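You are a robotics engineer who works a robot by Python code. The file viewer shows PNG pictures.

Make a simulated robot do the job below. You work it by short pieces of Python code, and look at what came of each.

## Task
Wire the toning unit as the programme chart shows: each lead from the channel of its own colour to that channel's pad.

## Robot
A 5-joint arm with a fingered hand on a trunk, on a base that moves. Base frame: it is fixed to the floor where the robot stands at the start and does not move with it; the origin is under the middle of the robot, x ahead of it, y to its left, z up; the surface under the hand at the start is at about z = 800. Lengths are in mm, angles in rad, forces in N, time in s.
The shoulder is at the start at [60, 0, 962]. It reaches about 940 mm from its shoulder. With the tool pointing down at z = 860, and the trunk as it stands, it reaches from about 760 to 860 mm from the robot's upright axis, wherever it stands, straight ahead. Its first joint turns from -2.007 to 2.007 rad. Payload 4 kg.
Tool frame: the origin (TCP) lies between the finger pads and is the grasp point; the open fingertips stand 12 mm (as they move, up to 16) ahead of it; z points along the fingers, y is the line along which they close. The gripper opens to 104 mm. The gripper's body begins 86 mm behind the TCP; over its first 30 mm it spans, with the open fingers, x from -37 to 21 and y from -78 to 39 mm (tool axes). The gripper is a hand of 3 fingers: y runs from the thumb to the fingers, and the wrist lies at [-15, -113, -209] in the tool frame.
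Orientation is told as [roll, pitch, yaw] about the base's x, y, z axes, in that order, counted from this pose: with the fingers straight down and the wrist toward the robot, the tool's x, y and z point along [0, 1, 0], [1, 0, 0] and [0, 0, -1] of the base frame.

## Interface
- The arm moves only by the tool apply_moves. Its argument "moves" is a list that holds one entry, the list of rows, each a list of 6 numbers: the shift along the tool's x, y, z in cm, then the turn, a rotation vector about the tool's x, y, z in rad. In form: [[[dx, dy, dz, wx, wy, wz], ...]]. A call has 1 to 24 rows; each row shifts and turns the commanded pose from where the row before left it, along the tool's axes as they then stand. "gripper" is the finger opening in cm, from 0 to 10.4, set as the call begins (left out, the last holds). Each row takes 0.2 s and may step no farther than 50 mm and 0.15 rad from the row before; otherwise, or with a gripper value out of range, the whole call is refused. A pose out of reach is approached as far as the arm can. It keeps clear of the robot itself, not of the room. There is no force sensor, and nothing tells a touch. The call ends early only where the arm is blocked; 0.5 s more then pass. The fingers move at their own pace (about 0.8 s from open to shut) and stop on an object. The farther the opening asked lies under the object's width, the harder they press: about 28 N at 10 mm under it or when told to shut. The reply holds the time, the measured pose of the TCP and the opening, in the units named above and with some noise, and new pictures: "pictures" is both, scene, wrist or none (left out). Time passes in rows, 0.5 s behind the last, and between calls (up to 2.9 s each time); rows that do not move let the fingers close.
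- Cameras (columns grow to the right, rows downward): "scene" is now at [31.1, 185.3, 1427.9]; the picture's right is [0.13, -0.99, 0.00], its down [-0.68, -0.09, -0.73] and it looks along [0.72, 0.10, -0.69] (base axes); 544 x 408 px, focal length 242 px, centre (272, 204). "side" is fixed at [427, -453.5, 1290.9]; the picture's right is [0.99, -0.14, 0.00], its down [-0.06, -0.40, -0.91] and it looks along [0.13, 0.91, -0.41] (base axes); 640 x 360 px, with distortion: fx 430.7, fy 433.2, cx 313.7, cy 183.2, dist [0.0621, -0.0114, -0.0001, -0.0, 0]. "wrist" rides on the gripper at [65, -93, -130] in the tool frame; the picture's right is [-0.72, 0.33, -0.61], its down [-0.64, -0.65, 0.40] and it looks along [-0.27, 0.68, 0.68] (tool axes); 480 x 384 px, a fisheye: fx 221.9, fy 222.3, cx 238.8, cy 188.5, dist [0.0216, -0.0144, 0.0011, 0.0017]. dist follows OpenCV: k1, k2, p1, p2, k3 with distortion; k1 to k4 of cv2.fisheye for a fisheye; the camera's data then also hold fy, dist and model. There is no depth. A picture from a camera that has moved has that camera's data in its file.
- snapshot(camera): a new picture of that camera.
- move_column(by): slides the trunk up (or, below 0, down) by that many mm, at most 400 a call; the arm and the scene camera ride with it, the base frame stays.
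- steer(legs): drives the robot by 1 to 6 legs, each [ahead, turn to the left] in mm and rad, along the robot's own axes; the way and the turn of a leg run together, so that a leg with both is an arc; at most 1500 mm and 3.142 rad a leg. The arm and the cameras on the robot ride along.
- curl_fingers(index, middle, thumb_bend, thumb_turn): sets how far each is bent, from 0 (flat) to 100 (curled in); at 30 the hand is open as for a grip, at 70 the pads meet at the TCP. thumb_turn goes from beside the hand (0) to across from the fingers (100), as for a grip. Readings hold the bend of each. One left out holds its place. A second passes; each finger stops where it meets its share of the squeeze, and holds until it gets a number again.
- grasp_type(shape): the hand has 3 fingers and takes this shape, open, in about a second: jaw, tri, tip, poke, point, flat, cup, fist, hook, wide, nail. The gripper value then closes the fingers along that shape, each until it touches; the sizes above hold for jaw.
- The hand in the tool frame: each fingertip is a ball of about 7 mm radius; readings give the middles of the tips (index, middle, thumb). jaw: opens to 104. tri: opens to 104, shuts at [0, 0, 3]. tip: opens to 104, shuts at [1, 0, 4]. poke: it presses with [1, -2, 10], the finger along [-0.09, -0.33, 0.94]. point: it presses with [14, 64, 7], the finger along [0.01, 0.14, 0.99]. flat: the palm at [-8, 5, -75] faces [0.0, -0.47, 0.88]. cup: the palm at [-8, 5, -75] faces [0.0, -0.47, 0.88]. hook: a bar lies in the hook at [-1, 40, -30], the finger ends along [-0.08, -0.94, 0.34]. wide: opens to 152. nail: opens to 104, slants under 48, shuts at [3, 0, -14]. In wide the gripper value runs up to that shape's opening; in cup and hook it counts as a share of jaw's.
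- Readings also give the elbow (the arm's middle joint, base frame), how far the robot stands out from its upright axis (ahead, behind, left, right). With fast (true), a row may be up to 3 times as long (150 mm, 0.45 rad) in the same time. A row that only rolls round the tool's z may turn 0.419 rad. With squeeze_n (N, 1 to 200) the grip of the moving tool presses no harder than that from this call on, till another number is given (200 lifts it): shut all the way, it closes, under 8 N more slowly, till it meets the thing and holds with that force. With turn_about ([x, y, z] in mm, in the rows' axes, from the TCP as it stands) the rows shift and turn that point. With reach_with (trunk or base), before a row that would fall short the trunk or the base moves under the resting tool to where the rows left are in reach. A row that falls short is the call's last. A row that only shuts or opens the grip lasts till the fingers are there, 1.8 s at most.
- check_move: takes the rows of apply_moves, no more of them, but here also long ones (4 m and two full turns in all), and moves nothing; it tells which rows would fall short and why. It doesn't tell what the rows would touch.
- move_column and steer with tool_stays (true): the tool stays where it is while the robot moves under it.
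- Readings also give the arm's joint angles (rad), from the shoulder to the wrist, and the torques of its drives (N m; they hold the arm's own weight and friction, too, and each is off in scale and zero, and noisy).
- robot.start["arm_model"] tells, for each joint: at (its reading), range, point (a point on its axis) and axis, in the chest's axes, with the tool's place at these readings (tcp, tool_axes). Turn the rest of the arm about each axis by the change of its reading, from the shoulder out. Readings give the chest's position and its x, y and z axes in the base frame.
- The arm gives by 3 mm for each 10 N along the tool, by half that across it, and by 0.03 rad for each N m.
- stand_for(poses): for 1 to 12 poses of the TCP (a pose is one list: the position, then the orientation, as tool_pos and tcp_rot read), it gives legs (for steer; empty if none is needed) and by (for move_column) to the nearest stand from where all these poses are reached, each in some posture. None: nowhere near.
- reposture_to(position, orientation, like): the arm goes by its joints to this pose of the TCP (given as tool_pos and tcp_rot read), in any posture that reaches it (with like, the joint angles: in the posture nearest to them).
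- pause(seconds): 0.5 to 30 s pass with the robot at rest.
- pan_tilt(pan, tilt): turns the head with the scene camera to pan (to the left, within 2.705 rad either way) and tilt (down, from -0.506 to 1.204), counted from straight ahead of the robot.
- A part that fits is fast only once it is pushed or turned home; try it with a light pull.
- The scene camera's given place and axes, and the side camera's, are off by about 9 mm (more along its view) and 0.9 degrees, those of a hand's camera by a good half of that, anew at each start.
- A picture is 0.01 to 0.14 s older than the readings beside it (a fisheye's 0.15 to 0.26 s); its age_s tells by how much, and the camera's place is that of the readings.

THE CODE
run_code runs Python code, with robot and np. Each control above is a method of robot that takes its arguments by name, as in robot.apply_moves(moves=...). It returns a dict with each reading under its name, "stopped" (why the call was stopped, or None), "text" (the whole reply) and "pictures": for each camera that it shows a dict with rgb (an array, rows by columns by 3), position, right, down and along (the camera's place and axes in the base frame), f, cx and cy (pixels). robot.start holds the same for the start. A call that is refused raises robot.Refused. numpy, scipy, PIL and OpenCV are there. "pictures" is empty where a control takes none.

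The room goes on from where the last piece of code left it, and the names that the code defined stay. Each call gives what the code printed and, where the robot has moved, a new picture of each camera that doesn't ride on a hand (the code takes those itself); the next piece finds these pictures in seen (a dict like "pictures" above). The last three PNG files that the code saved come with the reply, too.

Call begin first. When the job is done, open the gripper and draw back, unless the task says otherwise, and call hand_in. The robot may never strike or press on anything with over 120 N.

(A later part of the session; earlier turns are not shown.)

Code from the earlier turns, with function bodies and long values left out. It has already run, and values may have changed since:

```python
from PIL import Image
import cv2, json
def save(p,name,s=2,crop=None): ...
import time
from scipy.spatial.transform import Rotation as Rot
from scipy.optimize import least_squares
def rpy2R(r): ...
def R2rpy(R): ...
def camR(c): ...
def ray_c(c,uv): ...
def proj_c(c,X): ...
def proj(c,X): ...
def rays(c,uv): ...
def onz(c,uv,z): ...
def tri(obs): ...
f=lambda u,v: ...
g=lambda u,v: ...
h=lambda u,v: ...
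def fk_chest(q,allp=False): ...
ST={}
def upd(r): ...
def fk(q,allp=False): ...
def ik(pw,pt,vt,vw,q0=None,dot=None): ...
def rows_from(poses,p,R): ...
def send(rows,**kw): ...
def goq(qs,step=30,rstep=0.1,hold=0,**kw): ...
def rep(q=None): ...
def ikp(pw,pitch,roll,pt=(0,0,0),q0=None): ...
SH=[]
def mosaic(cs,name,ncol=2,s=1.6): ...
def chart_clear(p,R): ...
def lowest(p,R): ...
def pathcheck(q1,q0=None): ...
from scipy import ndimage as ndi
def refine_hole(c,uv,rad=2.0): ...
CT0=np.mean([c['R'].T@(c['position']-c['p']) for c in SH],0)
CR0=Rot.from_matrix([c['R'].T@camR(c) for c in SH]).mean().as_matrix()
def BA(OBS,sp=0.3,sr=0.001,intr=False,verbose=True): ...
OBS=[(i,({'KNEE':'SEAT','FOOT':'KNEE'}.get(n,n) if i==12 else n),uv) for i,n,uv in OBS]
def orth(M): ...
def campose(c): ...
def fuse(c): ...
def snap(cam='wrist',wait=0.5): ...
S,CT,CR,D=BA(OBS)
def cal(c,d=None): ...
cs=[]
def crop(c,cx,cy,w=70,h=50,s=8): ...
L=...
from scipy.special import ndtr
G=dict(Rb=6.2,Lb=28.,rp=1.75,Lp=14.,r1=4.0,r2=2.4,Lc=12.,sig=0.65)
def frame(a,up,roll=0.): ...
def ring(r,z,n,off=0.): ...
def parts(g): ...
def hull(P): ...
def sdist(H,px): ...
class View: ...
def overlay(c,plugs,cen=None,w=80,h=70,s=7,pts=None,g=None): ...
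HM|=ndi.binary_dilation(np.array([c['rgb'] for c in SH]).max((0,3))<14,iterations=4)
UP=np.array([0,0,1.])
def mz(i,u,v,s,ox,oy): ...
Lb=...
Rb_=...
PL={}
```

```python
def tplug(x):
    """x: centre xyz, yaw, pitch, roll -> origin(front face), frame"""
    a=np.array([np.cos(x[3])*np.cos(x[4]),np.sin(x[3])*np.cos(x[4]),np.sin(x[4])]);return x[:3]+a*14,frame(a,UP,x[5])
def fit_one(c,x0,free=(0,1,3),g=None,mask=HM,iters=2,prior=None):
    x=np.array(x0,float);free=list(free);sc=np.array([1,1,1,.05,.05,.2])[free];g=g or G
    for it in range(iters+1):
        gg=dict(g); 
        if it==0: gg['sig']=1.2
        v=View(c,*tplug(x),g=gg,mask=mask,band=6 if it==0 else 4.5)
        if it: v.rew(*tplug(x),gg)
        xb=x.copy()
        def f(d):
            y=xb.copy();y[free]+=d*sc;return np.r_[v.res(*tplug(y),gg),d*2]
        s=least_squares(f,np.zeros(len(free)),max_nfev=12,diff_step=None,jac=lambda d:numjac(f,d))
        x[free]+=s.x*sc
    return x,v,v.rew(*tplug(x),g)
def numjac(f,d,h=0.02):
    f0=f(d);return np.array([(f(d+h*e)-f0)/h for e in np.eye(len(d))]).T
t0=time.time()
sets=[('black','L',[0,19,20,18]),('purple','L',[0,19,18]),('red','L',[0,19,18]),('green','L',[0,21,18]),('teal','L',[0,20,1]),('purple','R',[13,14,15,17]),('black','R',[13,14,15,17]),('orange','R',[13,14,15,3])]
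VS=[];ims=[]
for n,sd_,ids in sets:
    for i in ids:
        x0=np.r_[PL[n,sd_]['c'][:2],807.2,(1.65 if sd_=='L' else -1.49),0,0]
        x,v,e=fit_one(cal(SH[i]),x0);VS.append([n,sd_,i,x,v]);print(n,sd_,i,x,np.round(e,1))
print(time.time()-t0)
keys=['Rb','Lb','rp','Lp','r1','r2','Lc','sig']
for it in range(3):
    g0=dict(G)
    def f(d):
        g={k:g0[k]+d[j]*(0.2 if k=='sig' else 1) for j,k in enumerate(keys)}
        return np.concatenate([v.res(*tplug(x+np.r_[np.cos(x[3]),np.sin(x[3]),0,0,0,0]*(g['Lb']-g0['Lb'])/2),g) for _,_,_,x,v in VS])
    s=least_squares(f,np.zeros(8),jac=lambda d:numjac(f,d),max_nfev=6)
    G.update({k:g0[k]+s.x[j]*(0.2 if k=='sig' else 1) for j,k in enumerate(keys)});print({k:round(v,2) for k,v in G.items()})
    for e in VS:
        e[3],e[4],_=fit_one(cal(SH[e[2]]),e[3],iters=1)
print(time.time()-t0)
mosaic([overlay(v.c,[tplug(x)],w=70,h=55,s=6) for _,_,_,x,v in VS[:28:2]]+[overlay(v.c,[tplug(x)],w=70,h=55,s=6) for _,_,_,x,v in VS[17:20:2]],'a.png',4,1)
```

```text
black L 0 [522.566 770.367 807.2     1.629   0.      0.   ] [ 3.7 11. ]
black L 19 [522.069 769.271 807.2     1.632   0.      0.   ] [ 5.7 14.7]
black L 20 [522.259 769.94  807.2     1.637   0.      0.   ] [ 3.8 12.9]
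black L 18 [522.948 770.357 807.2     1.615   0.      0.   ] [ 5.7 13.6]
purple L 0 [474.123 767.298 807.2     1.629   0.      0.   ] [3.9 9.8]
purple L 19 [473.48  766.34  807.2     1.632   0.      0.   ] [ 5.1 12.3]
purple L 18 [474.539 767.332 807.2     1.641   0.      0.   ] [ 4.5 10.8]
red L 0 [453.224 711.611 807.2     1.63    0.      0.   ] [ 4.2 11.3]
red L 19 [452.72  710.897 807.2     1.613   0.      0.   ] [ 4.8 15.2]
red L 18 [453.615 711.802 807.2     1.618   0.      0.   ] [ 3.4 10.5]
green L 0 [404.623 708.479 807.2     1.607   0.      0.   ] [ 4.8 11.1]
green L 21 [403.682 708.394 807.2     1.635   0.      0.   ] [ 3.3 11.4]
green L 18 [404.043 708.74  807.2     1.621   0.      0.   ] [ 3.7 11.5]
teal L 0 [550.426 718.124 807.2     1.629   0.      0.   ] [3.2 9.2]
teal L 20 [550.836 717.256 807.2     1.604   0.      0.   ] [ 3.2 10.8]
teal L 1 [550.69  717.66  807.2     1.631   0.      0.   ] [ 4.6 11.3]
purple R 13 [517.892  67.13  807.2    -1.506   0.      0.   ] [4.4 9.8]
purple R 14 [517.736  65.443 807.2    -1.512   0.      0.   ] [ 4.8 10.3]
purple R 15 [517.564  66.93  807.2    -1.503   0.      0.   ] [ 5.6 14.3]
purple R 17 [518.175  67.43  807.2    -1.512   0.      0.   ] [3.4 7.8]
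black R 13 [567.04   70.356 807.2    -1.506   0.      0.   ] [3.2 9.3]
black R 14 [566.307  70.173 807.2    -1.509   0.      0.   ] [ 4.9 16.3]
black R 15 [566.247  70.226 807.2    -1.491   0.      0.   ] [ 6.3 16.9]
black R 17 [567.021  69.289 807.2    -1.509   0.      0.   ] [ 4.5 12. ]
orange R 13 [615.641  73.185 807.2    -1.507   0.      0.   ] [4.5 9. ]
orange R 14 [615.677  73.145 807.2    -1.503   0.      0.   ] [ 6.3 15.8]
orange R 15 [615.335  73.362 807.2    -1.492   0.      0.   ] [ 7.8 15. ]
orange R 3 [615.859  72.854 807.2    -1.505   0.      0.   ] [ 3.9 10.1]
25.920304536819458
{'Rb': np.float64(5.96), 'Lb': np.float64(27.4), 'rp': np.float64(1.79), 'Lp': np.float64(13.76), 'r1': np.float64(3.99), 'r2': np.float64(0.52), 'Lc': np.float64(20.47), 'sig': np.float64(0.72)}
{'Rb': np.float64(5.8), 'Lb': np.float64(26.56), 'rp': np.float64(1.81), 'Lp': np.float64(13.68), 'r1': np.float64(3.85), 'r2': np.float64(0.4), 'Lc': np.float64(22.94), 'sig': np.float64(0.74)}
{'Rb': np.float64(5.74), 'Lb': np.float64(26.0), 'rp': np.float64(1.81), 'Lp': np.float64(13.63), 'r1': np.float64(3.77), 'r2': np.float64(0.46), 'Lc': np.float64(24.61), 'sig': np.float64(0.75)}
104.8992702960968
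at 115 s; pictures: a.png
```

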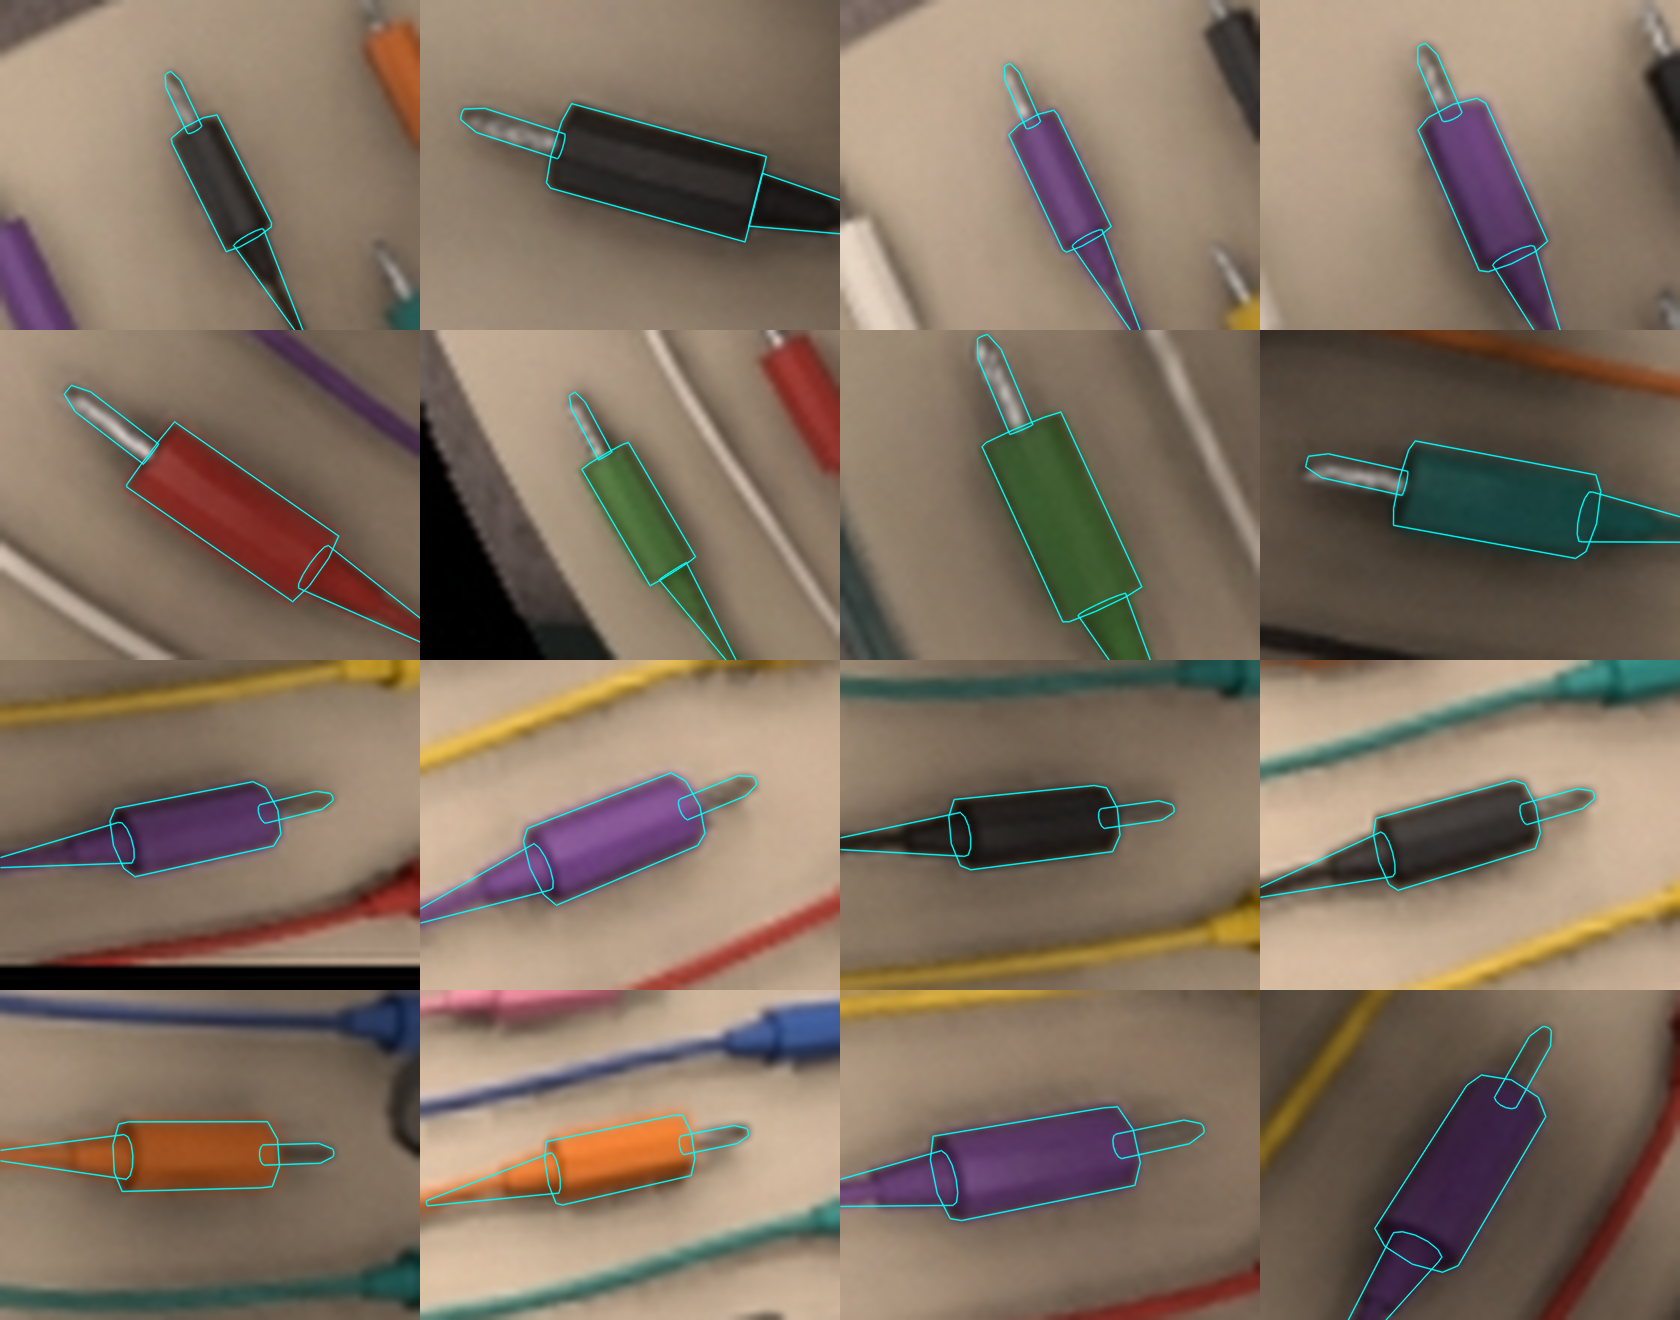

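```python
G.update(r1=3.9,r2=2.3,Lc=12.,sig=0.72)
keys=['Rb','Lb','Lp']
for it in range(2):
    for e in VS[::2]:
        e[3],e[4],_=fit_one(cal(SH[e[2]]),e[3],iters=1)
    g0=dict(G)
    def f(d):
        g=dict(g0);g.update({k:g0[k]+d[j] for j,k in enumerate(keys)})
        return np.concatenate([v.res(*tplug(x+np.r_[np.cos(x[3]),np.sin(x[3]),0,0,0,0]*d[3]),g) for _,_,_,x,v in VS[::2]])
    s=least_squares(f,np.zeros(4),jac=lambda d:numjac(f,d),max_nfev=6)
    G.update({k:g0[k]+s.x[j] for j,k in enumerate(keys)});print({k:round(float(v),2) for k,v in G.items()},s.x[3])
COL='pink blue orange teal black yellow purple red white green'.split()
PAD=dict(red='BELLY',orange='ARM',yellow='SEAT',green='CALF',teal='HIP',blue='WAIST',purple='BACK',pink='FOOT',white='THIGH',black='KNEE')
# extra socket observations from view 13,14,17 using the grid as a guess
for row,z in((['ARM','WAIST','HIP','THIGH','CALF'],876.5),(['BACK','BELLY','SEAT','KNEE','FOOT'],842)):
    d=(S[row[2]]-S[row[0]])/2
    for k in(3,4): S[row[k]]=np.r_[(S[row[0]]+k*d)[:2],z]
for i,ns in((13,['HIP','THIGH','CALF','SEAT','KNEE','FOOT']),(17,['SEAT','KNEE','FOOT']),(14,['KNEE','FOOT'])):
    for n in ns:
        uv0=proj(cal(SH[i]),S[n])[0];uv,sc_=refine_hole(SH[i],uv0);print(i,n,uv-uv0,round(float(sc_),1))
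        if sc_>3: OBS.append((i,n,uv))
print([(i,n,(uv-proj(cal(SH[i]),S[n])[0]).round(1)) for i,n,uv in OBS if n in('THIGH','CALF','FOOT','KNEE')])
S,CT,CR,D=BA(OBS)
for n in 'red orange yellow green teal blue purple pink white black ARM WAIST HIP THIGH CALF BACK BELLY SEAT KNEE FOOT'.split(): print(n,S[n])
PIN=np.array([0,-0.5,3.8])
def grasp_q(c,yaw,q0=None):
    a=np.array([np.cos(yaw),np.sin(yaw),0]);n=np.array([a[1],-a[0],0])
    if n[0]<0:n=-n
    if q0 is None: q0=np.array([-0.6*np.sign(a[1]),0.6,1.6,0,-0.8*np.sign(a[1])])
    q,e=ik(c,PIN,[0,1,0],n,q0);p,R=fk(q);return q,e,R.T@a
for n in COL:
    for sd_ in 'LR':
        c=PL[n,sd_]['c'].copy();c[2]=809
        q,e,at=grasp_q(c,1.63 if sd_=='L' else -1.505)
        s_=S[n if sd_=='L' else PAD[n]]
        q2,e2=ik(s_+[0,0,14],PIN,at,[0,0,-1],np.array([0,0.6,1.5,0,0.8*(-1 if sd_=='R' else 1)*-1]));p,R=fk(q2)
        print(n,sd_,q,round(e,1),'theta',np.degrees(np.arctan2(at[0],at[2])).round(0),'|',q2,round(e2,1),'chart',chart_clear(p,R).round(0),'cam up',(R@CT)[2].round(0))
```

```text
{'Rb': 5.71, 'Lb': 25.74, 'rp': 1.81, 'Lp': 13.6, 'r1': 3.9, 'r2': 2.3, 'Lc': 12.0, 'sig': 0.72} -0.0854456784578761
{'Rb': 5.7, 'Lb': 25.66, 'rp': 1.81, 'Lp': 13.61, 'r1': 3.9, 'r2': 2.3, 'Lc': 12.0, 'sig': 0.72} -0.023690540654879855
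13 HIP [2. 2.] 0.0
13 THIGH [ 2. -2.] 0.0
13 CALF [0.6 0.5] 17.1
13 SEAT [ 0.2 -0.5] 40.2
13 KNEE [ 0.3 -0.5] 38.1
13 FOOT [ 0.1 -0.7] 23.6
17 SEAT [-0.8 -0.7] 24.6
17 KNEE [-1.  -0.7] 18.1
17 FOOT [-0.9 -0.8] 20.2
14 KNEE [-2.  2.] 0.0
14 FOOT [-0.1 -0.6] 21.7
[(3, 'THIGH', array([0.1, 0.6])), (3, 'CALF', array([0.1, 1.2])), (3, 'KNEE', array([-0.1, -0.3])), (3, 'FOOT', array([-0.4, -0.3])), (4, 'KNEE', array([ 0.7, -0. ])), (12, 'THIGH', array([1.1, 0.3])), (12, 'KNEE', array([-0.1, -0.1])), (13, 'CALF', array([0.6, 0.5])), (13, 'KNEE', array([ 0.3, -0.5])), (13, 'FOOT', array([ 0.1, -0.7])), (17, 'KNEE', array([-1. , -0.7])), (17, 'FOOT', array([-0.9, -0.8])), (14, 'FOOT', array([-0.1, -0.6]))]
rms 0.09637365214407306 max 0.36428874628978036 cam [ 4.134 -2.229  0.701] [-6.001 -1.072 -6.63  -0.   ] sd [0.278 0.376 0.4  ] [1.425 1.141 0.83  0.01 ] D [0.24  0.293 0.249] [0.306 0.233 0.407] cost 39.969492018517414
red [765.942 737.522 861.085]
orange [769.498 677.455 861.408]
yellow [773.417 617.561 861.06 ]
green [777.11  557.73  861.171]
teal [780.745 498.003 861.211]
blue [695.878 732.957 861.224]
purple [699.555 673.018 861.319]
pink [703.186 613.043 861.791]
white [706.826 552.847 861.765]
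black [710.93  493.333 861.492]
ARM [788.194 370.246 877.559]
WAIST [793.241 294.395 877.329]
HIP [798.822 218.756 876.342]
THIGH [812.927 137.682 865.284]
CALF [806.704  67.783 878.021]
BACK [713.415 365.552 842.16 ]
BELLY [717.726 289.98  843.866]
SEAT [722.85  213.918 842.77 ]
KNEE [727.92  138.205 842.392]
FOOT [732.704  62.653 842.636]
pink L [-0.459  0.722  1.525  0.15   0.613] 0.0 theta 67.0 | [-0.292  0.605  1.836 -0.553 -1.321] 0.0 chart 120.0 cam up -13.0
pink R [ 0.529  0.739  1.465  0.173 -0.668] 0.0 theta -65.0 | [ 0.572  0.813  1.577 -0.469  1.292] 0.0 chart 190.0 cam up 118.0
blue L [-0.404  0.613  1.706  0.102  0.539] 0.0 theta 70.0 | [-0.448  0.705  1.688 -0.548 -1.357] 0.0 chart 145.0 cam up -21.0
blue R [ 0.606  0.749  1.472  0.108 -0.777] 0.0 theta -59.0 | [ 0.259  0.716  1.578 -0.304  1.229] 0.0 chart 49.0 cam up 126.0
orange L [-0.492  0.619  1.725  0.036  0.658] 0.0 theta 65.0 | [-0.337  0.797  1.452 -0.334 -1.298] 0.0 chart 66.0 cam up -8.0
orange R [ 0.563  0.632  1.67   0.056 -0.715] 0.0 theta -62.0 | [ 0.16   0.698  1.647 -0.395  1.266] 0.0 chart 47.0 cam up 122.0
teal L [-0.436  0.514  1.891  0.003  0.582] 0.0 theta 68.0 | [-0.11   0.719  1.639 -0.489 -1.337] 0.0 chart 49.0 cam up -17.0
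teal R [ 0.646  0.645  1.682 -0.028 -0.836] 0.0 theta -56.0 | [ 0.353  0.76   1.466 -0.197  1.19 ] 0.0 chart 53.0 cam up 130.0
black L [-0.529  0.524  1.913 -0.077  0.709] 0.0 theta 63.0 | [-0.12   0.547  1.888 -0.489 -1.269] 0.0 chart 117.0 cam up -2.0
black R [ 0.6    0.531  1.864 -0.062 -0.768] 0.0 theta -60.0 | [ 0.485  0.721  1.7   -0.437  1.235] 0.0 chart 154.0 cam up 125.0
yellow L [-0.474  0.419  2.069 -0.098  0.633] 0.0 theta 66.0 | [-0.264  0.759  1.538 -0.398 -1.311] 0.0 chart 51.0 cam up -11.0
yellow R [ 0.688  0.556  1.868 -0.164 -0.901] 0.0 theta -53.0 | [ 0.389  0.64   1.767 -0.332  1.142] 0.0 chart 133.0 cam up 134.0
purple L [-0.572  0.441  2.084 -0.193  0.77 ] 0.0 theta 60.0 | [-0.369  0.627  1.71  -0.352 -1.233] 0.0 chart 128.0 cam up 5.0
purple R [ 0.643  0.444  2.037 -0.182 -0.832] 0.0 theta -57.0 | [ 0.176  0.587  1.917 -0.477  1.192] 0.0 chart 127.0 cam up 129.0
red L [-0.513  0.335  2.23  -0.196  0.688] 0.0 theta 64.0 | [-0.407  0.852  1.334 -0.253 -1.282] 0.0 chart 87.0 cam up -5.0
red R [ 0.734  0.479  2.045 -0.313 -0.975] 0.0 theta -48.0 | [ 0.284  0.585  1.814 -0.27   1.08 ] 0.0 chart 129.0 cam up 138.0
white L [-0.621  0.368  2.248 -0.322  0.843] 0.0 theta 56.0 | [-0.203  0.55   1.806 -0.321 -1.185] 0.0 chart 118.0 cam up 15.0
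white R [ 0.692  0.366  2.205 -0.316 -0.907] 0.0 theta -52.0 | [ 0.444  0.877  1.243 -0.039  1.137] 0.0 chart 81.0 cam up 134.0
green L [-0.563  0.257  2.389 -0.308  0.758] 0.0 theta 60.0 | [-0.185  0.721  1.546 -0.289 -1.241] 0.0 chart 50.0 cam up 4.0
green R [ 0.79   0.427  2.212 -0.505 -1.075] 0.0 theta -42.0 | [0.524 0.961 0.956 0.289 0.981] 0.0 chart 134.0 cam up 143.0
at 115 s; pictures: none, as the robot has not moved
```

```python
UN='red orange yellow green teal blue purple pink white black'.split();PN='ARM WAIST HIP THIGH CALF BACK BELLY SEAT KNEE FOOT'.split()
def grid(x):
    S={};u=np.array([np.sin(x[3]),-np.cos(x[3]),0]);v=np.array([np.cos(x[3]),np.sin(x[3]),0])
    for k,n in enumerate(UN): S[n]=x[:3]+u*x[4]*(k%5-2)+v*x[5]*(k<5)
    u=np.array([np.sin(x[9]),-np.cos(x[9]),0]);v=np.array([np.cos(x[9]),np.sin(x[9]),0])
    for k,n in enumerate(PN): S[n]=x[6:9]+u*x[10]*(k%5-2)+(v*x[11]+UP*x[12])*(k<5)
    return S
GX=np.array([703.2,613,861.4,0.062,60,70,722.8,214,842.5,0.064,76,76,35.])
def BAg(OBS,sp=0.35,sr=0.001):
    ids=sorted({o[0] for o in OBS});by={i:([m for j,m,uv in OBS if j==i],np.array([uv for j,m,uv in OBS if j==i])) for i in ids}
    def res(x,parts=False):
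        ct=CT0+x[:3];cr=CR0@Rot.from_rotvec(x[3:6]).as_matrix();S=grid(GX+x[6:19]);D=x[19:].reshape(-1,6);o=[]
        for k,i in enumerate(ids):
            c=SH[i];R=Rot.from_rotvec(D[k,3:]).as_matrix()@c['R'];p=c['p']+D[k,:3]
            o.append((proj_c(c,(np.array([S[n] for n in by[i][0]])-(p+R@ct))@(R@cr))-by[i][1]).ravel())
        o=np.concatenate(o)
        if parts: return o,ct,cr,S,D
        return np.r_[o/0.15,x[:3]/5,x[3:6]/0.01,(D[:,:3]/sp).ravel(),(D[:,3:]/sr).ravel()]
    s=least_squares(res,np.zeros(19+6*len(ids)),x_scale='jac',loss='soft_l1',f_scale=2)
    o,ct,cr,S,D=res(s.x,True);sd=np.sqrt(np.diag(np.linalg.inv(s.jac.T@s.jac)))
    print('rms',o.std(),'max',abs(o).max(),'cam',ct,s.x[3:6]*1000,'sd',sd[:3],sd[3:6]*1000,'\ngrid',GX+s.x[6:19],'\nD',D[:,:3].std(0),D[:,3:].std(0)*1000)
    return S,ct,cr,dict(zip(ids,D))
S,CT,CR,D=BAg(OBS)
zt=S['red'][2]
def at(i,u,v,s,ox,oy,z): c,uv=mz(i,u,v,s,ox,oy);return onz(c,uv,z)[0]
print('unit top',at(1,1118,266,2,960,0,zt),at(1,1308,191,2,960,0,zt),at(2,162,1186,2,0,768,zt),at(2,298,996,2,0,768,zt),at(10,181,450,1.35,0,0,zt),at(10,219,279,1.35,0,0,zt))
print('unit foot',at(7,116,735,1.35,0,518,801),at(20,476,1180,2,0,768,801),at(0,357,355,2,0,0,801))
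print('rack',tri([mz(2,231,1246,2,0,768),mz(6,1340,196,1.35,1296,0),mz(5,832,505,1.35,648,0)]),tri([mz(13,313,252,1.35,0,0),mz(14,919,177,1.35,648,0),mz(17,924,790,1.35,648,518)]),tri([mz(2,354,1031,2,0,768),mz(6,1501,54,1.35,1296,0),mz(5,764,307,1.35,648,0)]))
print('table',at(18,132,328,2,0,0,801),at(18,612,253,2,0,0,801),at(16,375,948,1.35,0,518,801),at(14,1016,493,1.35,648,0,801),at(15,1480,65,1.35,1296,0,801))
print('chart',tri([mz(9,1521,725,1.35,1296,518),mz(11,932,112,1.35,648,0),mz(7,394,574,1.35,0,518)]),tri([mz(3,1338,930,2,960,768),mz(5,1003,166,1.35,648,0),mz(12,1436,249,1.35,1296,0)]))
# hand outline seen by the side camera
goq([ikp(np.array([480,600,950.]),0.7,0.3)[0],ikp(np.array([480,100,1020.]),0.7,0.0)[0]],gripper=2.2)
q,e=ik(np.array([560,-20,1020.]),[0,0,0],[1,0,0],[0.3,0.9,-0.3]);print(q,e)
goq(q);c1=snap('side');print(c1['R'].T@(c1['position']-c1['p']),ST['tips'],ST['r']['width'])
pts=[c1['p']+c1['R']@np.array(v) for v in[(0,0,0),(0,40,0),(0,40,-40),(0,40,-80),(0,-40,0),(0,-40,-40),(0,-40,-80)]]
Image.fromarray(overlay(c1,[],cen=proj(c1,c1['p']+c1['R']@[0,-30,-70])[0],w=240,h=220,s=5,pts=pts)).save('a.png')
```

```text
rms 0.13136949294603578 max 0.9431478164597991 cam [  69.423  -94.928 -129.566] [-6.114 -0.463 -7.096] sd [0.244 0.374 0.395] [0.921 0.839 0.64 ] 
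grid [703.219 612.986 861.517   0.063  59.947  69.976 723.054 213.958 842.329   0.063  75.959  75.097  35.018] 
D [0.296 0.315 0.406] [0.562 0.198 0.501]
unit top [650.854 770.872 861.517] [796.844 779.179 861.517] [670.787 447.503 861.517] [813.338 457.454 861.517] [652.116 772.381 861.517] [797.345 781.985 861.517]
unit foot [674.153 446.923 801.   ] [673.283 776.168 801.   ] [655.204 770.944 801.   ]
rack [675.139 404.633 822.487] [732.045  -6.215 788.8  ] [824.618 415.039 856.861]
table [372.228 809.567 801.   ] [822.699 837.209 801.   ] [424.908 -43.416 801.   ] [426.728 -42.588 801.   ] [879.861  -9.471 801.   ]
chart [817.094 618.113 932.567] [842.007 202.027 933.665]
[ 0.742  0.431  1.349  0.607 -0.456] 1.0230272774589154e-11
[-512.073   20.036 -119.926] [[  0.5  17.9   3.1]
 [ -9.3  -3.1 -47.4]
 [ -0.1 -18.7   2.8]] 20.6
at 123 s; pictures: scene, side, a.png
```

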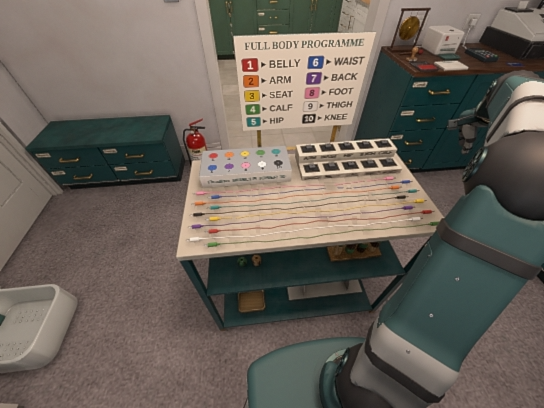

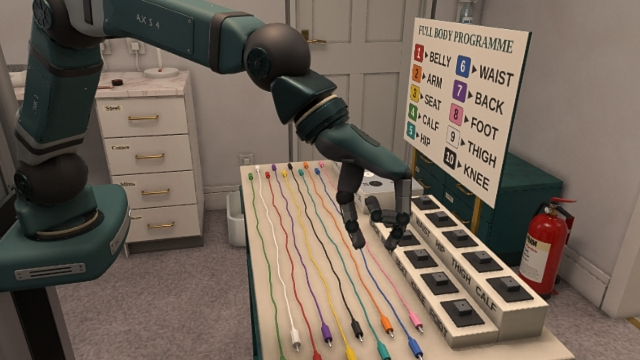

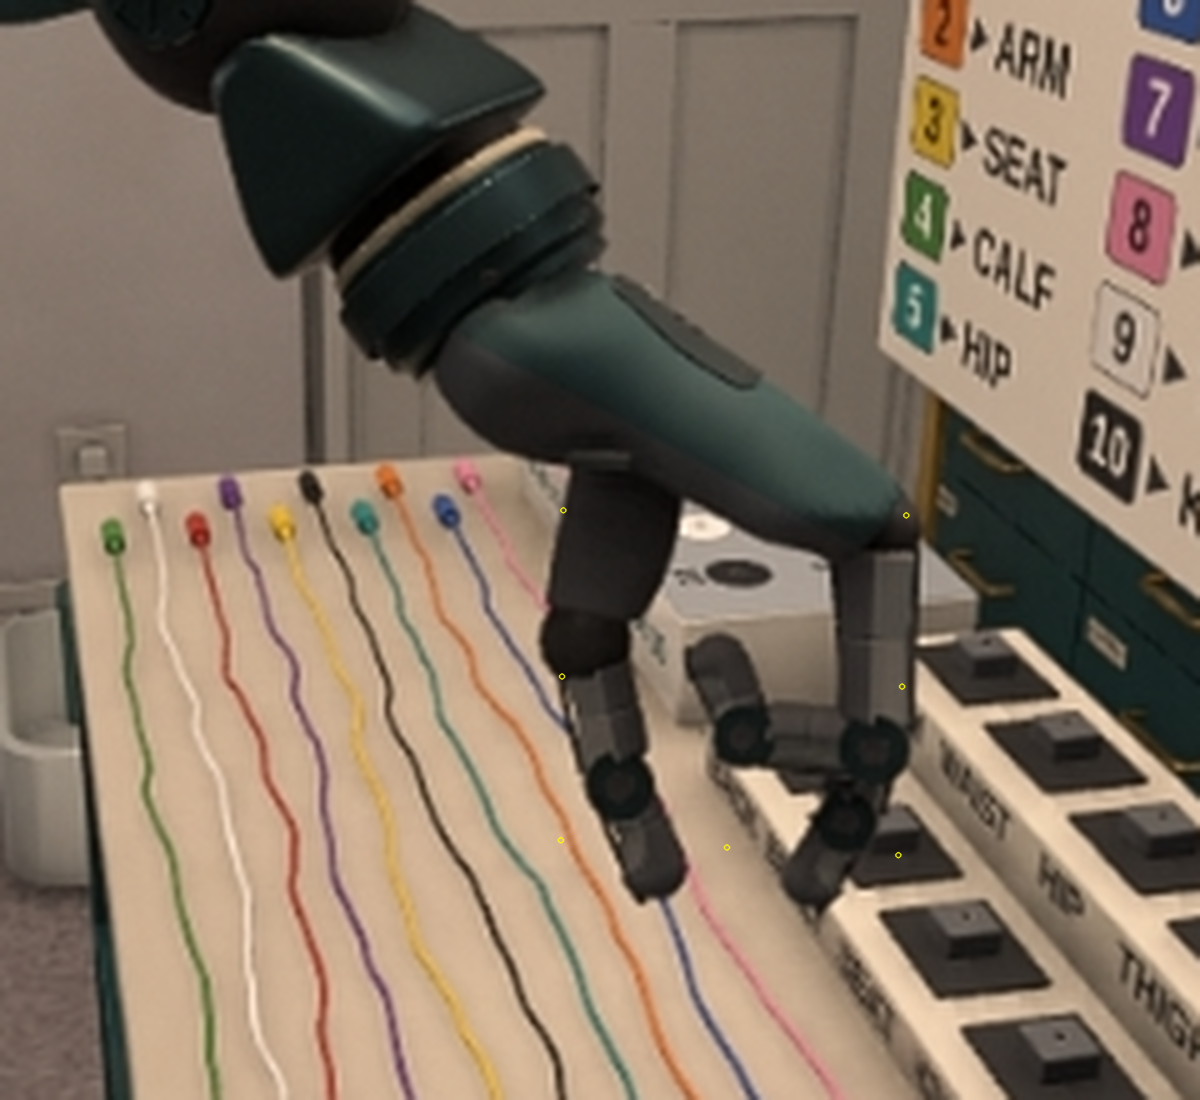

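```python
HAND=np.array([(0,16,3,7.5),(0,-16,3,7.5),(2,26,-10,8),(4,33,-28,9),(6,34,-52,9),(8,33,-78,12),(-12,34,-28,8.5),(-10,2,-30,8),(-9,-3,-47,7.5),(-13,34,-52,9),(-15,33,-78,12),(0,-26,-14,9),(0,-33,-48,13),(0,-25,-85,17),(-3,0,-105,26),(-10,-40,-112,28),(-15,-52,-130,40),(-15,-80,-165,48),(-15,-113,-209,48),(72,-101,-137,22)],float)
CH0=np.array([817,618.,0]);CH1=np.array([842,202.,0])
def chart_clear(p,R):
    X=p+HAND[:,:3]@R.T;u=(CH1-CH0)/np.linalg.norm(CH1-CH0);L=np.linalg.norm(CH1-CH0);n=np.array([u[1],-u[0],0])
    a=(X-CH0)@u;d=(X-CH0)@n
    return (np.sqrt(d**2+np.maximum(0,np.maximum(-a,a-L))**2+np.maximum(0,930-X[:,2])**2)-HAND[:,3]).min()
PSI=0.063;TX=np.array([np.cos(PSI),np.sin(PSI),0]);TY=np.array([-np.sin(PSI),np.cos(PSI),0]);TM=np.array([TX,TY,UP])
def box(c,lo,hi): c=TM@c;return (c+lo,c+hi)
BOX=dict(unit=box(S['pink'],[-43,-163,-70],[106,163,0]),rackF=box(S['SEAT'],[-37,-195,-50],[40,195,-10]),rackB=box(S['HIP'],[-37,-195,-80],[40,195,-10]))
for n in PN: BOX['b'+n]=box(S[n],[-10,-10,-12],[10,10,0])
DONE=[]
def clear(p,R,skip=()):
    X=(p+HAND[:,:3]@R.T);Y=X@TM.T;o={'chart':chart_clear(p,R),'table':(X[2:,2]-HAND[2:,3]).min()-801}
    B=dict(BOX);B.update({'plug_'+n:box(S[n],[-6,-6,0],[6,6,38]) for n in DONE if n not in skip})
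    for n,(lo,hi) in B.items(): o[n]=(np.linalg.norm(np.maximum(0,np.maximum(lo-Y,Y-hi)),axis=1)-HAND[:,3]).min()
    k=min(o,key=o.get);return round(float(o[k]),1),k
def pathcheck(qs,q0=None):
    q0=ST['q'] if q0 is None else q0;o=[]
    for q1 in np.array(qs).reshape(-1,5):
        o+=[clear(*fk(q0+(q1-q0)*t)) for t in np.linspace(0,1,20)];q0=q1
    return min(o)
def safe_go(qs,minc=4,**kw):
    pc=pathcheck(qs)
    if pc[0]<minc: raise RuntimeError(f'path too close {pc}')
    return goq(qs,**kw)
def relq(qs,step=10,rstep=0.05,hold=0,**kw):
    """relative move between model poses (no re-referencing to the reading)"""
    qs=np.array(qs,float).reshape(-1,5);poses=[];q0=ST['q'].copy();P0=fk(q0)
    for q1 in qs:
        a,b=fk(q0),fk(q1);n=int(max(1,np.ceil(np.linalg.norm(a[0]-b[0])/step),np.ceil(Rot.from_matrix(a[1].T@b[1]).magnitude()/rstep)))
        poses+=[fk(q0+(q1-q0)*(i+1)/n) for i in range(n)];q0=q1
    return send(rows_from(poses,*P0)+[[0.]*6]*hold,**kw)
def shift(d,pt=PIN,vt=(0,1,0),n=1,**kw):
    p,R=fk(ST['q']);vt=np.array(vt,float)
    qs=[ik(p+R@pt+np.array(d,float)*(i+1)/n,pt,vt,R@vt)[0] for i in range(n)]
    return relq(qs,**kw)
def tplug(x):
    a=np.array([np.cos(x[3])*np.cos(x[4]),np.sin(x[3])*np.cos(x[4]),np.sin(x[4])]);return x[:3]+a*G['Lb']/2,frame(a,UP,x[5])
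ZP=807.2
for (n,sd_),d in PL.items(): d['x']=np.r_[d['c'][:2],ZP,(1.63 if sd_=='L' else -1.505),0,0]
n='purple';x=PL[n,'L']['x']
q,e,a=grasp_q(np.r_[x[:2],840],x[3]);print(q,e,a)
qm=ikp(np.array([470,400,950.]),0.75,0.1)[0];q1=grasp_q(np.r_[x[:2],900],x[3])[0]
safe_go([qm,q1,q],gripper=3.0);c=snap();rep(q)
x2,v,e=fit_one(cal(c),x);print(x,x2,e,ST['tips'])
save(c,'a.png',2);Image.fromarray(overlay(cal(c),[tplug(x2)],w=120,h=110,s=8)).save('b.png')
```

```text
[-0.572  0.372  2.074 -0.114  0.771] 3.9210237151490337e-13 [ 0.863 -0.     0.505]
p [475.9 764.4 839.1] q [-0.567  0.382  2.072 -0.12   0.766] chest z 961.8 model err [1.149 0.271 0.024] [ 0.002  0.    -0.   ] w 27.3 tau [ -1.36 -15.4   -6.34  -0.93   0.11]
   dq [ 0.005  0.01  -0.002 -0.006 -0.005]
[474.299 768.314 807.2     1.63    0.      0.   ] [474.177 767.742 807.2     1.623   0.      0.   ] (np.float64(3.832097417340651), np.float64(11.885642203738735)) [[ -0.1  22.3   4. ]
 [ -9.3  -3.1 -47.4]
 [  0.  -23.3   2.8]]
at 132 s; pictures: scene, side, a.png, b.png
```

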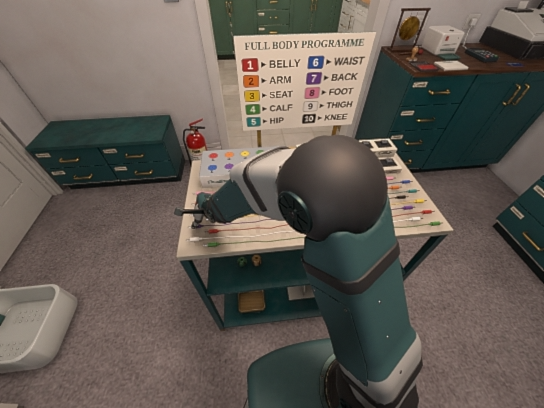

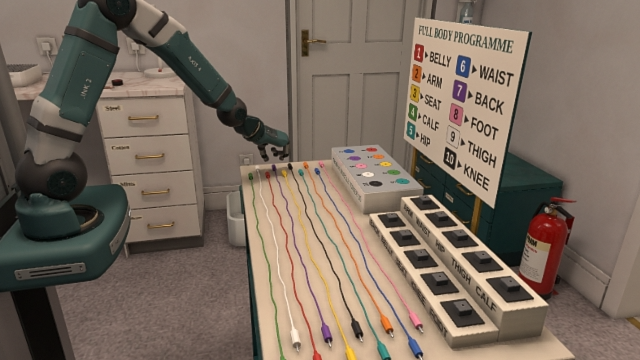

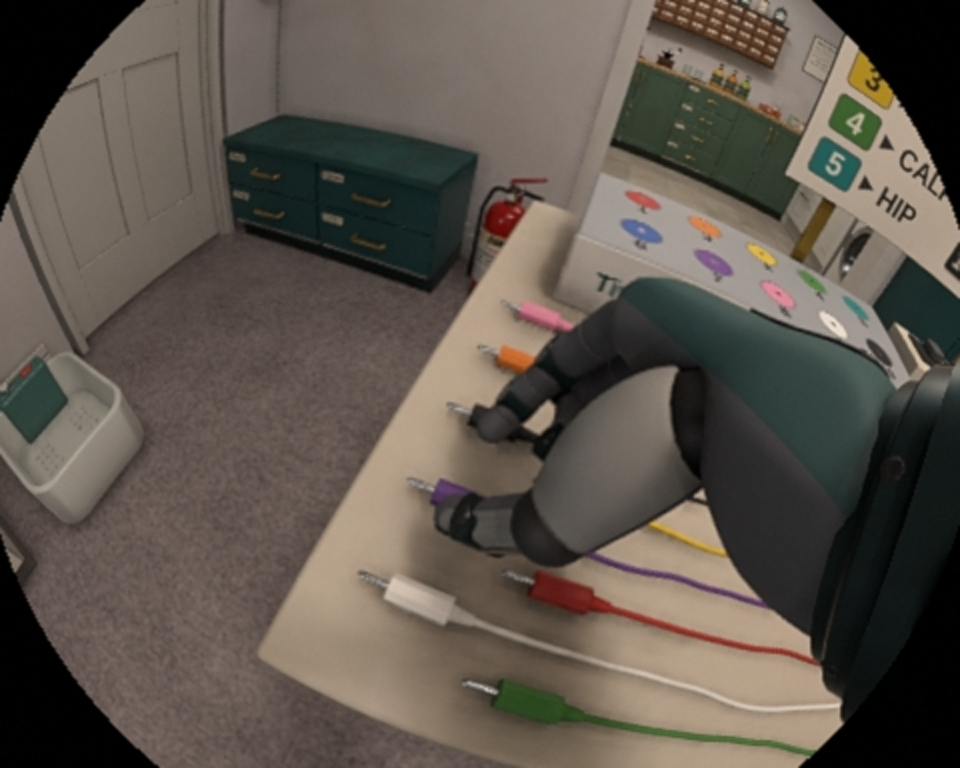

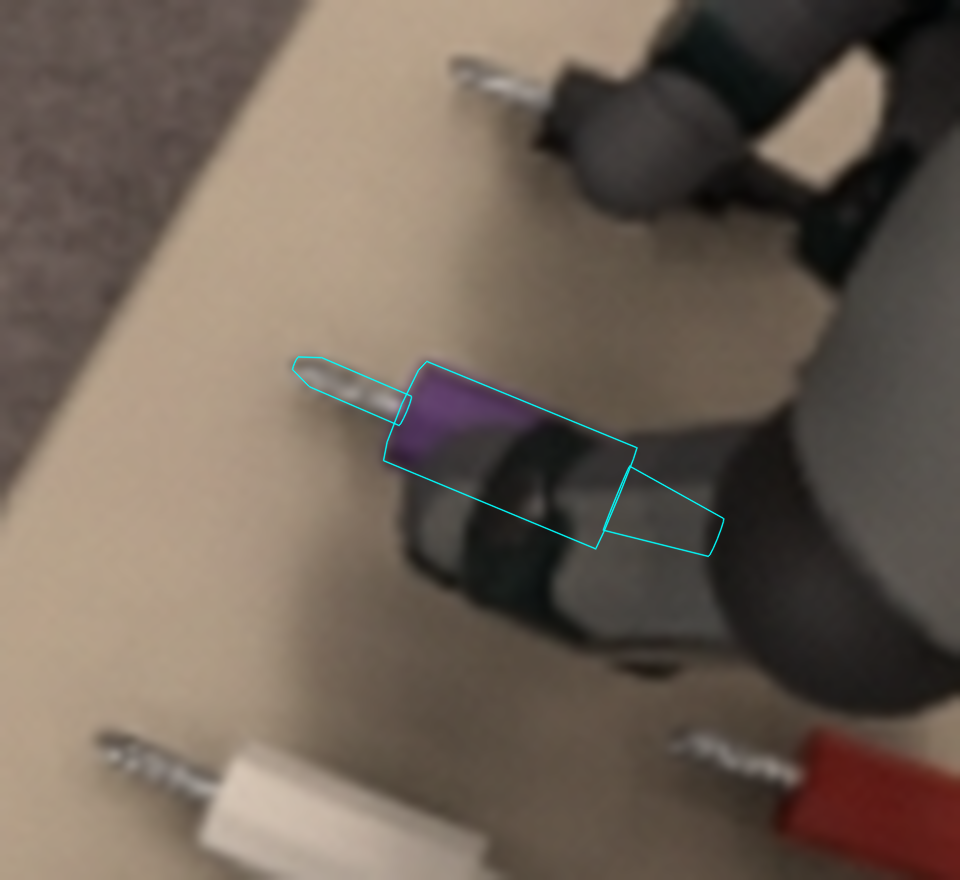

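```python
def pinch(): return ST['p']+ST['R']@((ST['tips'][0]+ST['tips'][2])/2)
def pinch_c(c): return c['p']+c['R']@((c['tips'][0]+c['tips'][2])/2)
x=x2;PL[n,'L']['x']=x
a=np.array([np.cos(x[3]),np.sin(x[3]),0]);tg=np.r_[x[:2],0]-1.0*a
q,e,_=grasp_q(tg+[0,0,816],x[3]);relq(q,gripper=2.4);c=snap();print(pinch(),pinch_c(c),tg,ST['tips'][[0,2]],ST['tau'])
d=tg+[0,0,812]-pinch_c(c);shift(d);c=snap();print(pinch(),pinch_c(c),ST['tau'])
for i in range(5):
    shift([0,0,-1]);c=snap();print(pinch(),pinch_c(c),fk(ST['q'])[0],ST['tau'],ST['tips'][[0,2]].ravel())
Image.fromarray(overlay(cal(c),[tplug(x)],w=120,h=110,s=8)).save('b.png')
```

```text
[472.03  766.373 816.028] [473.17  767.015 816.296] [474.229 766.743   0.   ] [[ -0.7  19.4   3.8]
 [ -0.2 -19.8   2.8]] [ -0.83 -15.32  -6.27  -1.     0.18]
[473.042 766.971 812.526] [474.18  766.914 812.356] [ -1.43 -15.86  -5.81  -1.02   0.08]
[472.942 766.971 812.526] [474.147 766.914 812.356] [475.92  765.337 815.691] [ -1.57 -15.79  -6.02  -1.09   0.16] [ -0.7  19.4   3.8  -0.2 -19.8   2.8]
[474.842 766.571 809.026] [474.85  766.797 809.789] [475.743 765.219 813.338] [ -1.34 -15.32  -5.84  -0.87   0.16] [ -0.7  19.4   3.8  -0.2 -19.8   2.8]
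[474.587 767.658 809.328] [474.377 767.988 809.843] [474.691 765.795 812.465] [ -1.36 -14.7   -5.13  -0.66   0.16] [ -0.7  19.4   3.8   1.7 -19.4   3. ]
[473.708 767.772 808.843] [474.305 767.997 808.955] [474.919 766.274 811.948] [ -1.08 -14.18  -4.84  -0.42   0.08] [ -0.7  19.4   3.8   0.7 -20.6   3.3]
[473.709 767.289 809.625] [474.5   767.548 809.7  ] [474.859 765.974 812.361] [ -1.62 -11.55  -3.83   0.13  -0.05] [ -0.7  19.4   3.8   0.8 -19.4   2.7]
at 139 s; pictures: scene, side, b.png
```

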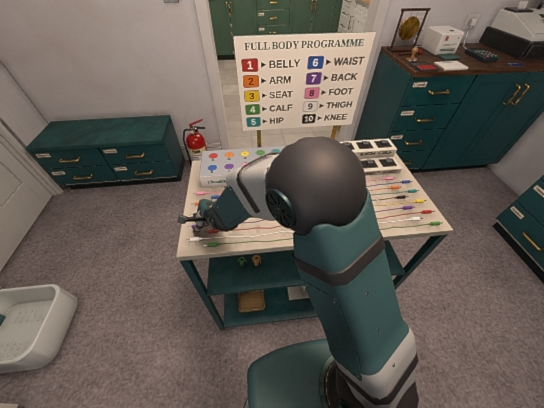

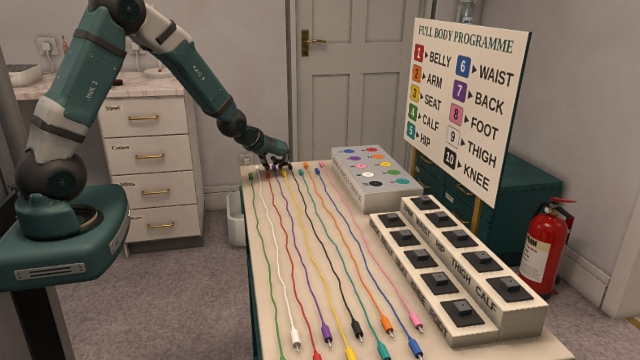

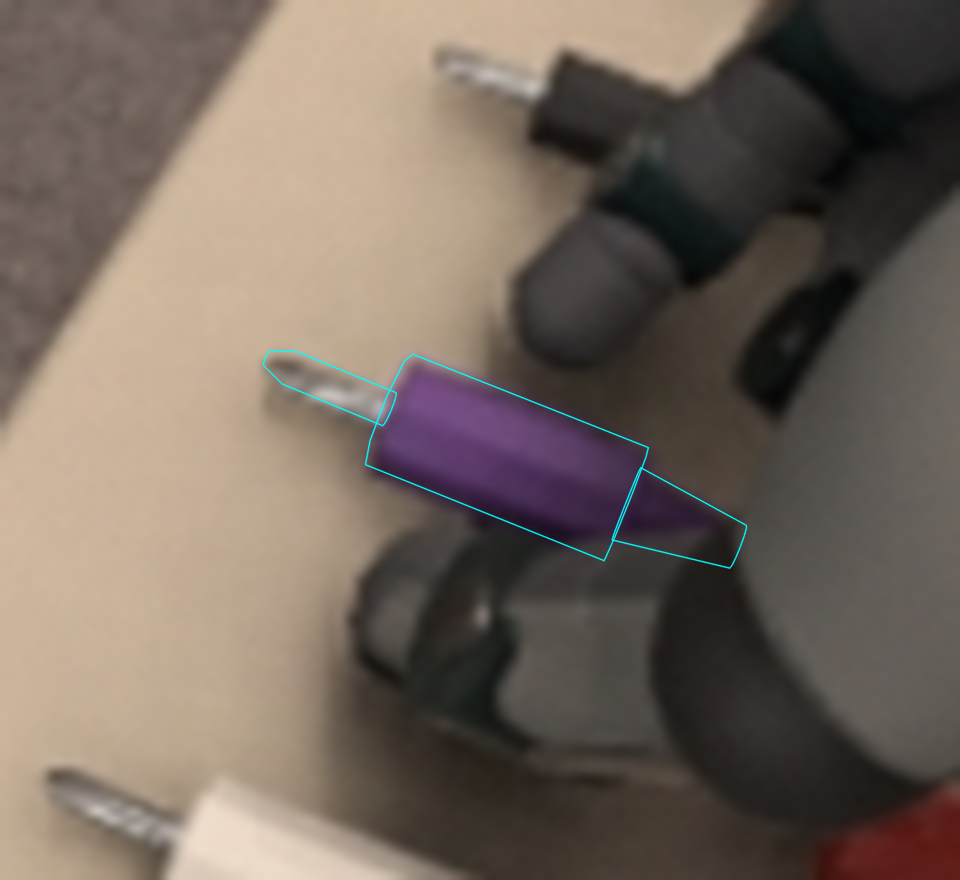

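```python
def theta_of(a_t): return np.degrees(np.arctan2(a_t[0],a_t[2]))
shift([0,0,2.2]);c=snap();print(pinch_c(c),ST['tau'])
r=send([[0.]*6]*2,gripper=0,squeeze_n=4);c0=snap(wait=1);print(pinch_c(c0),ST['tips'][[0,2]].ravel(),r['width'],ST['tau'])
x1,v,e=fit_one(cal(c0),x,mask=HM);print(x1,e)
Image.fromarray(overlay(cal(c0),[tplug(x1)],w=120,h=110,s=8)).save('a.png')
```

```text
[474.822 767.209 809.403] [ -0.83 -14.13  -4.97  -0.47  -0.01]
[472.062 768.643 810.135] [  1.    8.3   4.2   1.2 -13.7   2.8] 9.8 [ -1.26 -14.26  -4.92  -0.64   0.15]
[471.797 768.095 807.2     1.656   0.      0.   ] (np.float64(9.586979268190095), np.float64(20.956378520251818))
at 142 s; pictures: scene, side, a.png
```

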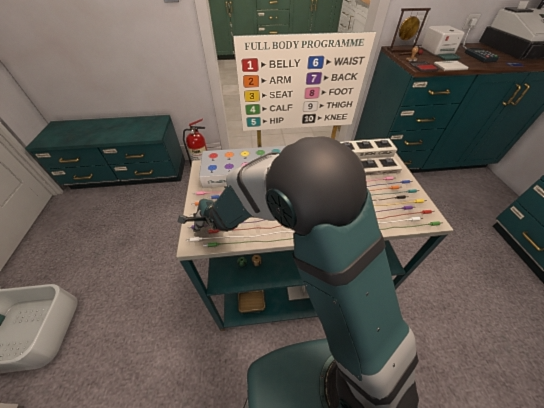

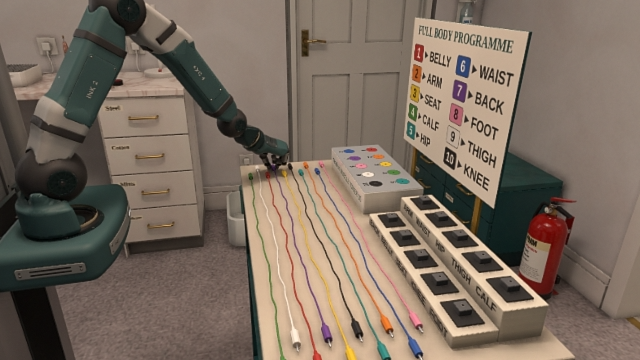

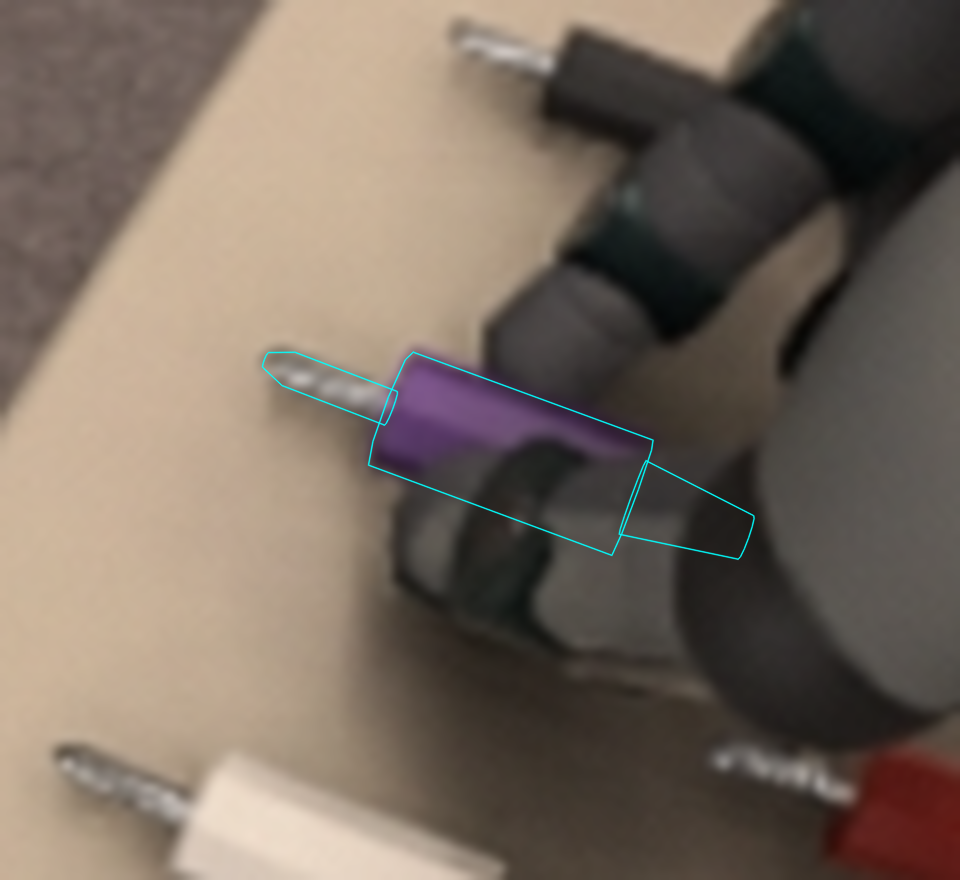

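```python
def level_q(pw,theta,q0=None,pt=None):
    """pinch axis level, horizontal plug at angle theta in the tool"""
    th=np.radians(theta);a=np.array([np.sin(th),0,np.cos(th)]);upt=np.sign(theta)*np.array([np.cos(th),0,-np.sin(th)])
    return ik(pw,PIN if pt is None else pt,upt,UP,q0)
def swivel(theta1,dxy=(0,0),n=6,dz=0.):
    p,R=fk(ST['q']);pw=p+R@PIN;u=R.T@UP;th0=np.degrees(np.arctan2(-u[2],abs(u[0])))*np.sign(theta1)
    qs=[level_q(pw+np.r_[dxy,dz]*(i+1)/n,th0+(theta1-th0)*(i+1)/n)[0] for i in range(n)]
    print('swivel',round(th0,1),'->',theta1);return relq(qs,rstep=0.04)
swivel(48,(5,0));c1=snap();print(pinch_c(c1),ST['tips'][[0,2]].ravel(),ST['tau'])
r=send([[0.]*6]*2,gripper=0,squeeze_n=25);c2=snap(wait=1);print(pinch_c(c2),ST['tips'][[0,2]].ravel(),r['width'],ST['tau'])
shift([0,0,25],n=3,step=8);c3=snap();print(pinch_c(c3),ST['tips'][[0,2]].ravel(),ST['r']['width'],ST['tau'])
mosaic([crop(k,235,235,100,90,8)[0] for k in(c0,c1,c2,c3)],'a.png',2,1)
```

```text
swivel 59.4 -> 48
[475.985 768.924 809.281] [  1.    7.5   6.    1.5 -14.5   2.8] [ -0.66 -13.77  -4.09  -0.6   -0.01]
[475.979 768.907 810.214] [  2.4   6.    4.2   1.3 -12.3   3.5] 3.4 [ -0.76 -13.75  -4.69  -0.51   0.  ]
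[476.709 769.233 836.498] [ 2.4  2.1  2.1  4.9 -7.2  1.2] 3.2 [ -0.91 -14.82  -6.21  -1.09   0.16]
at 149 s; pictures: scene, side, a.png
```

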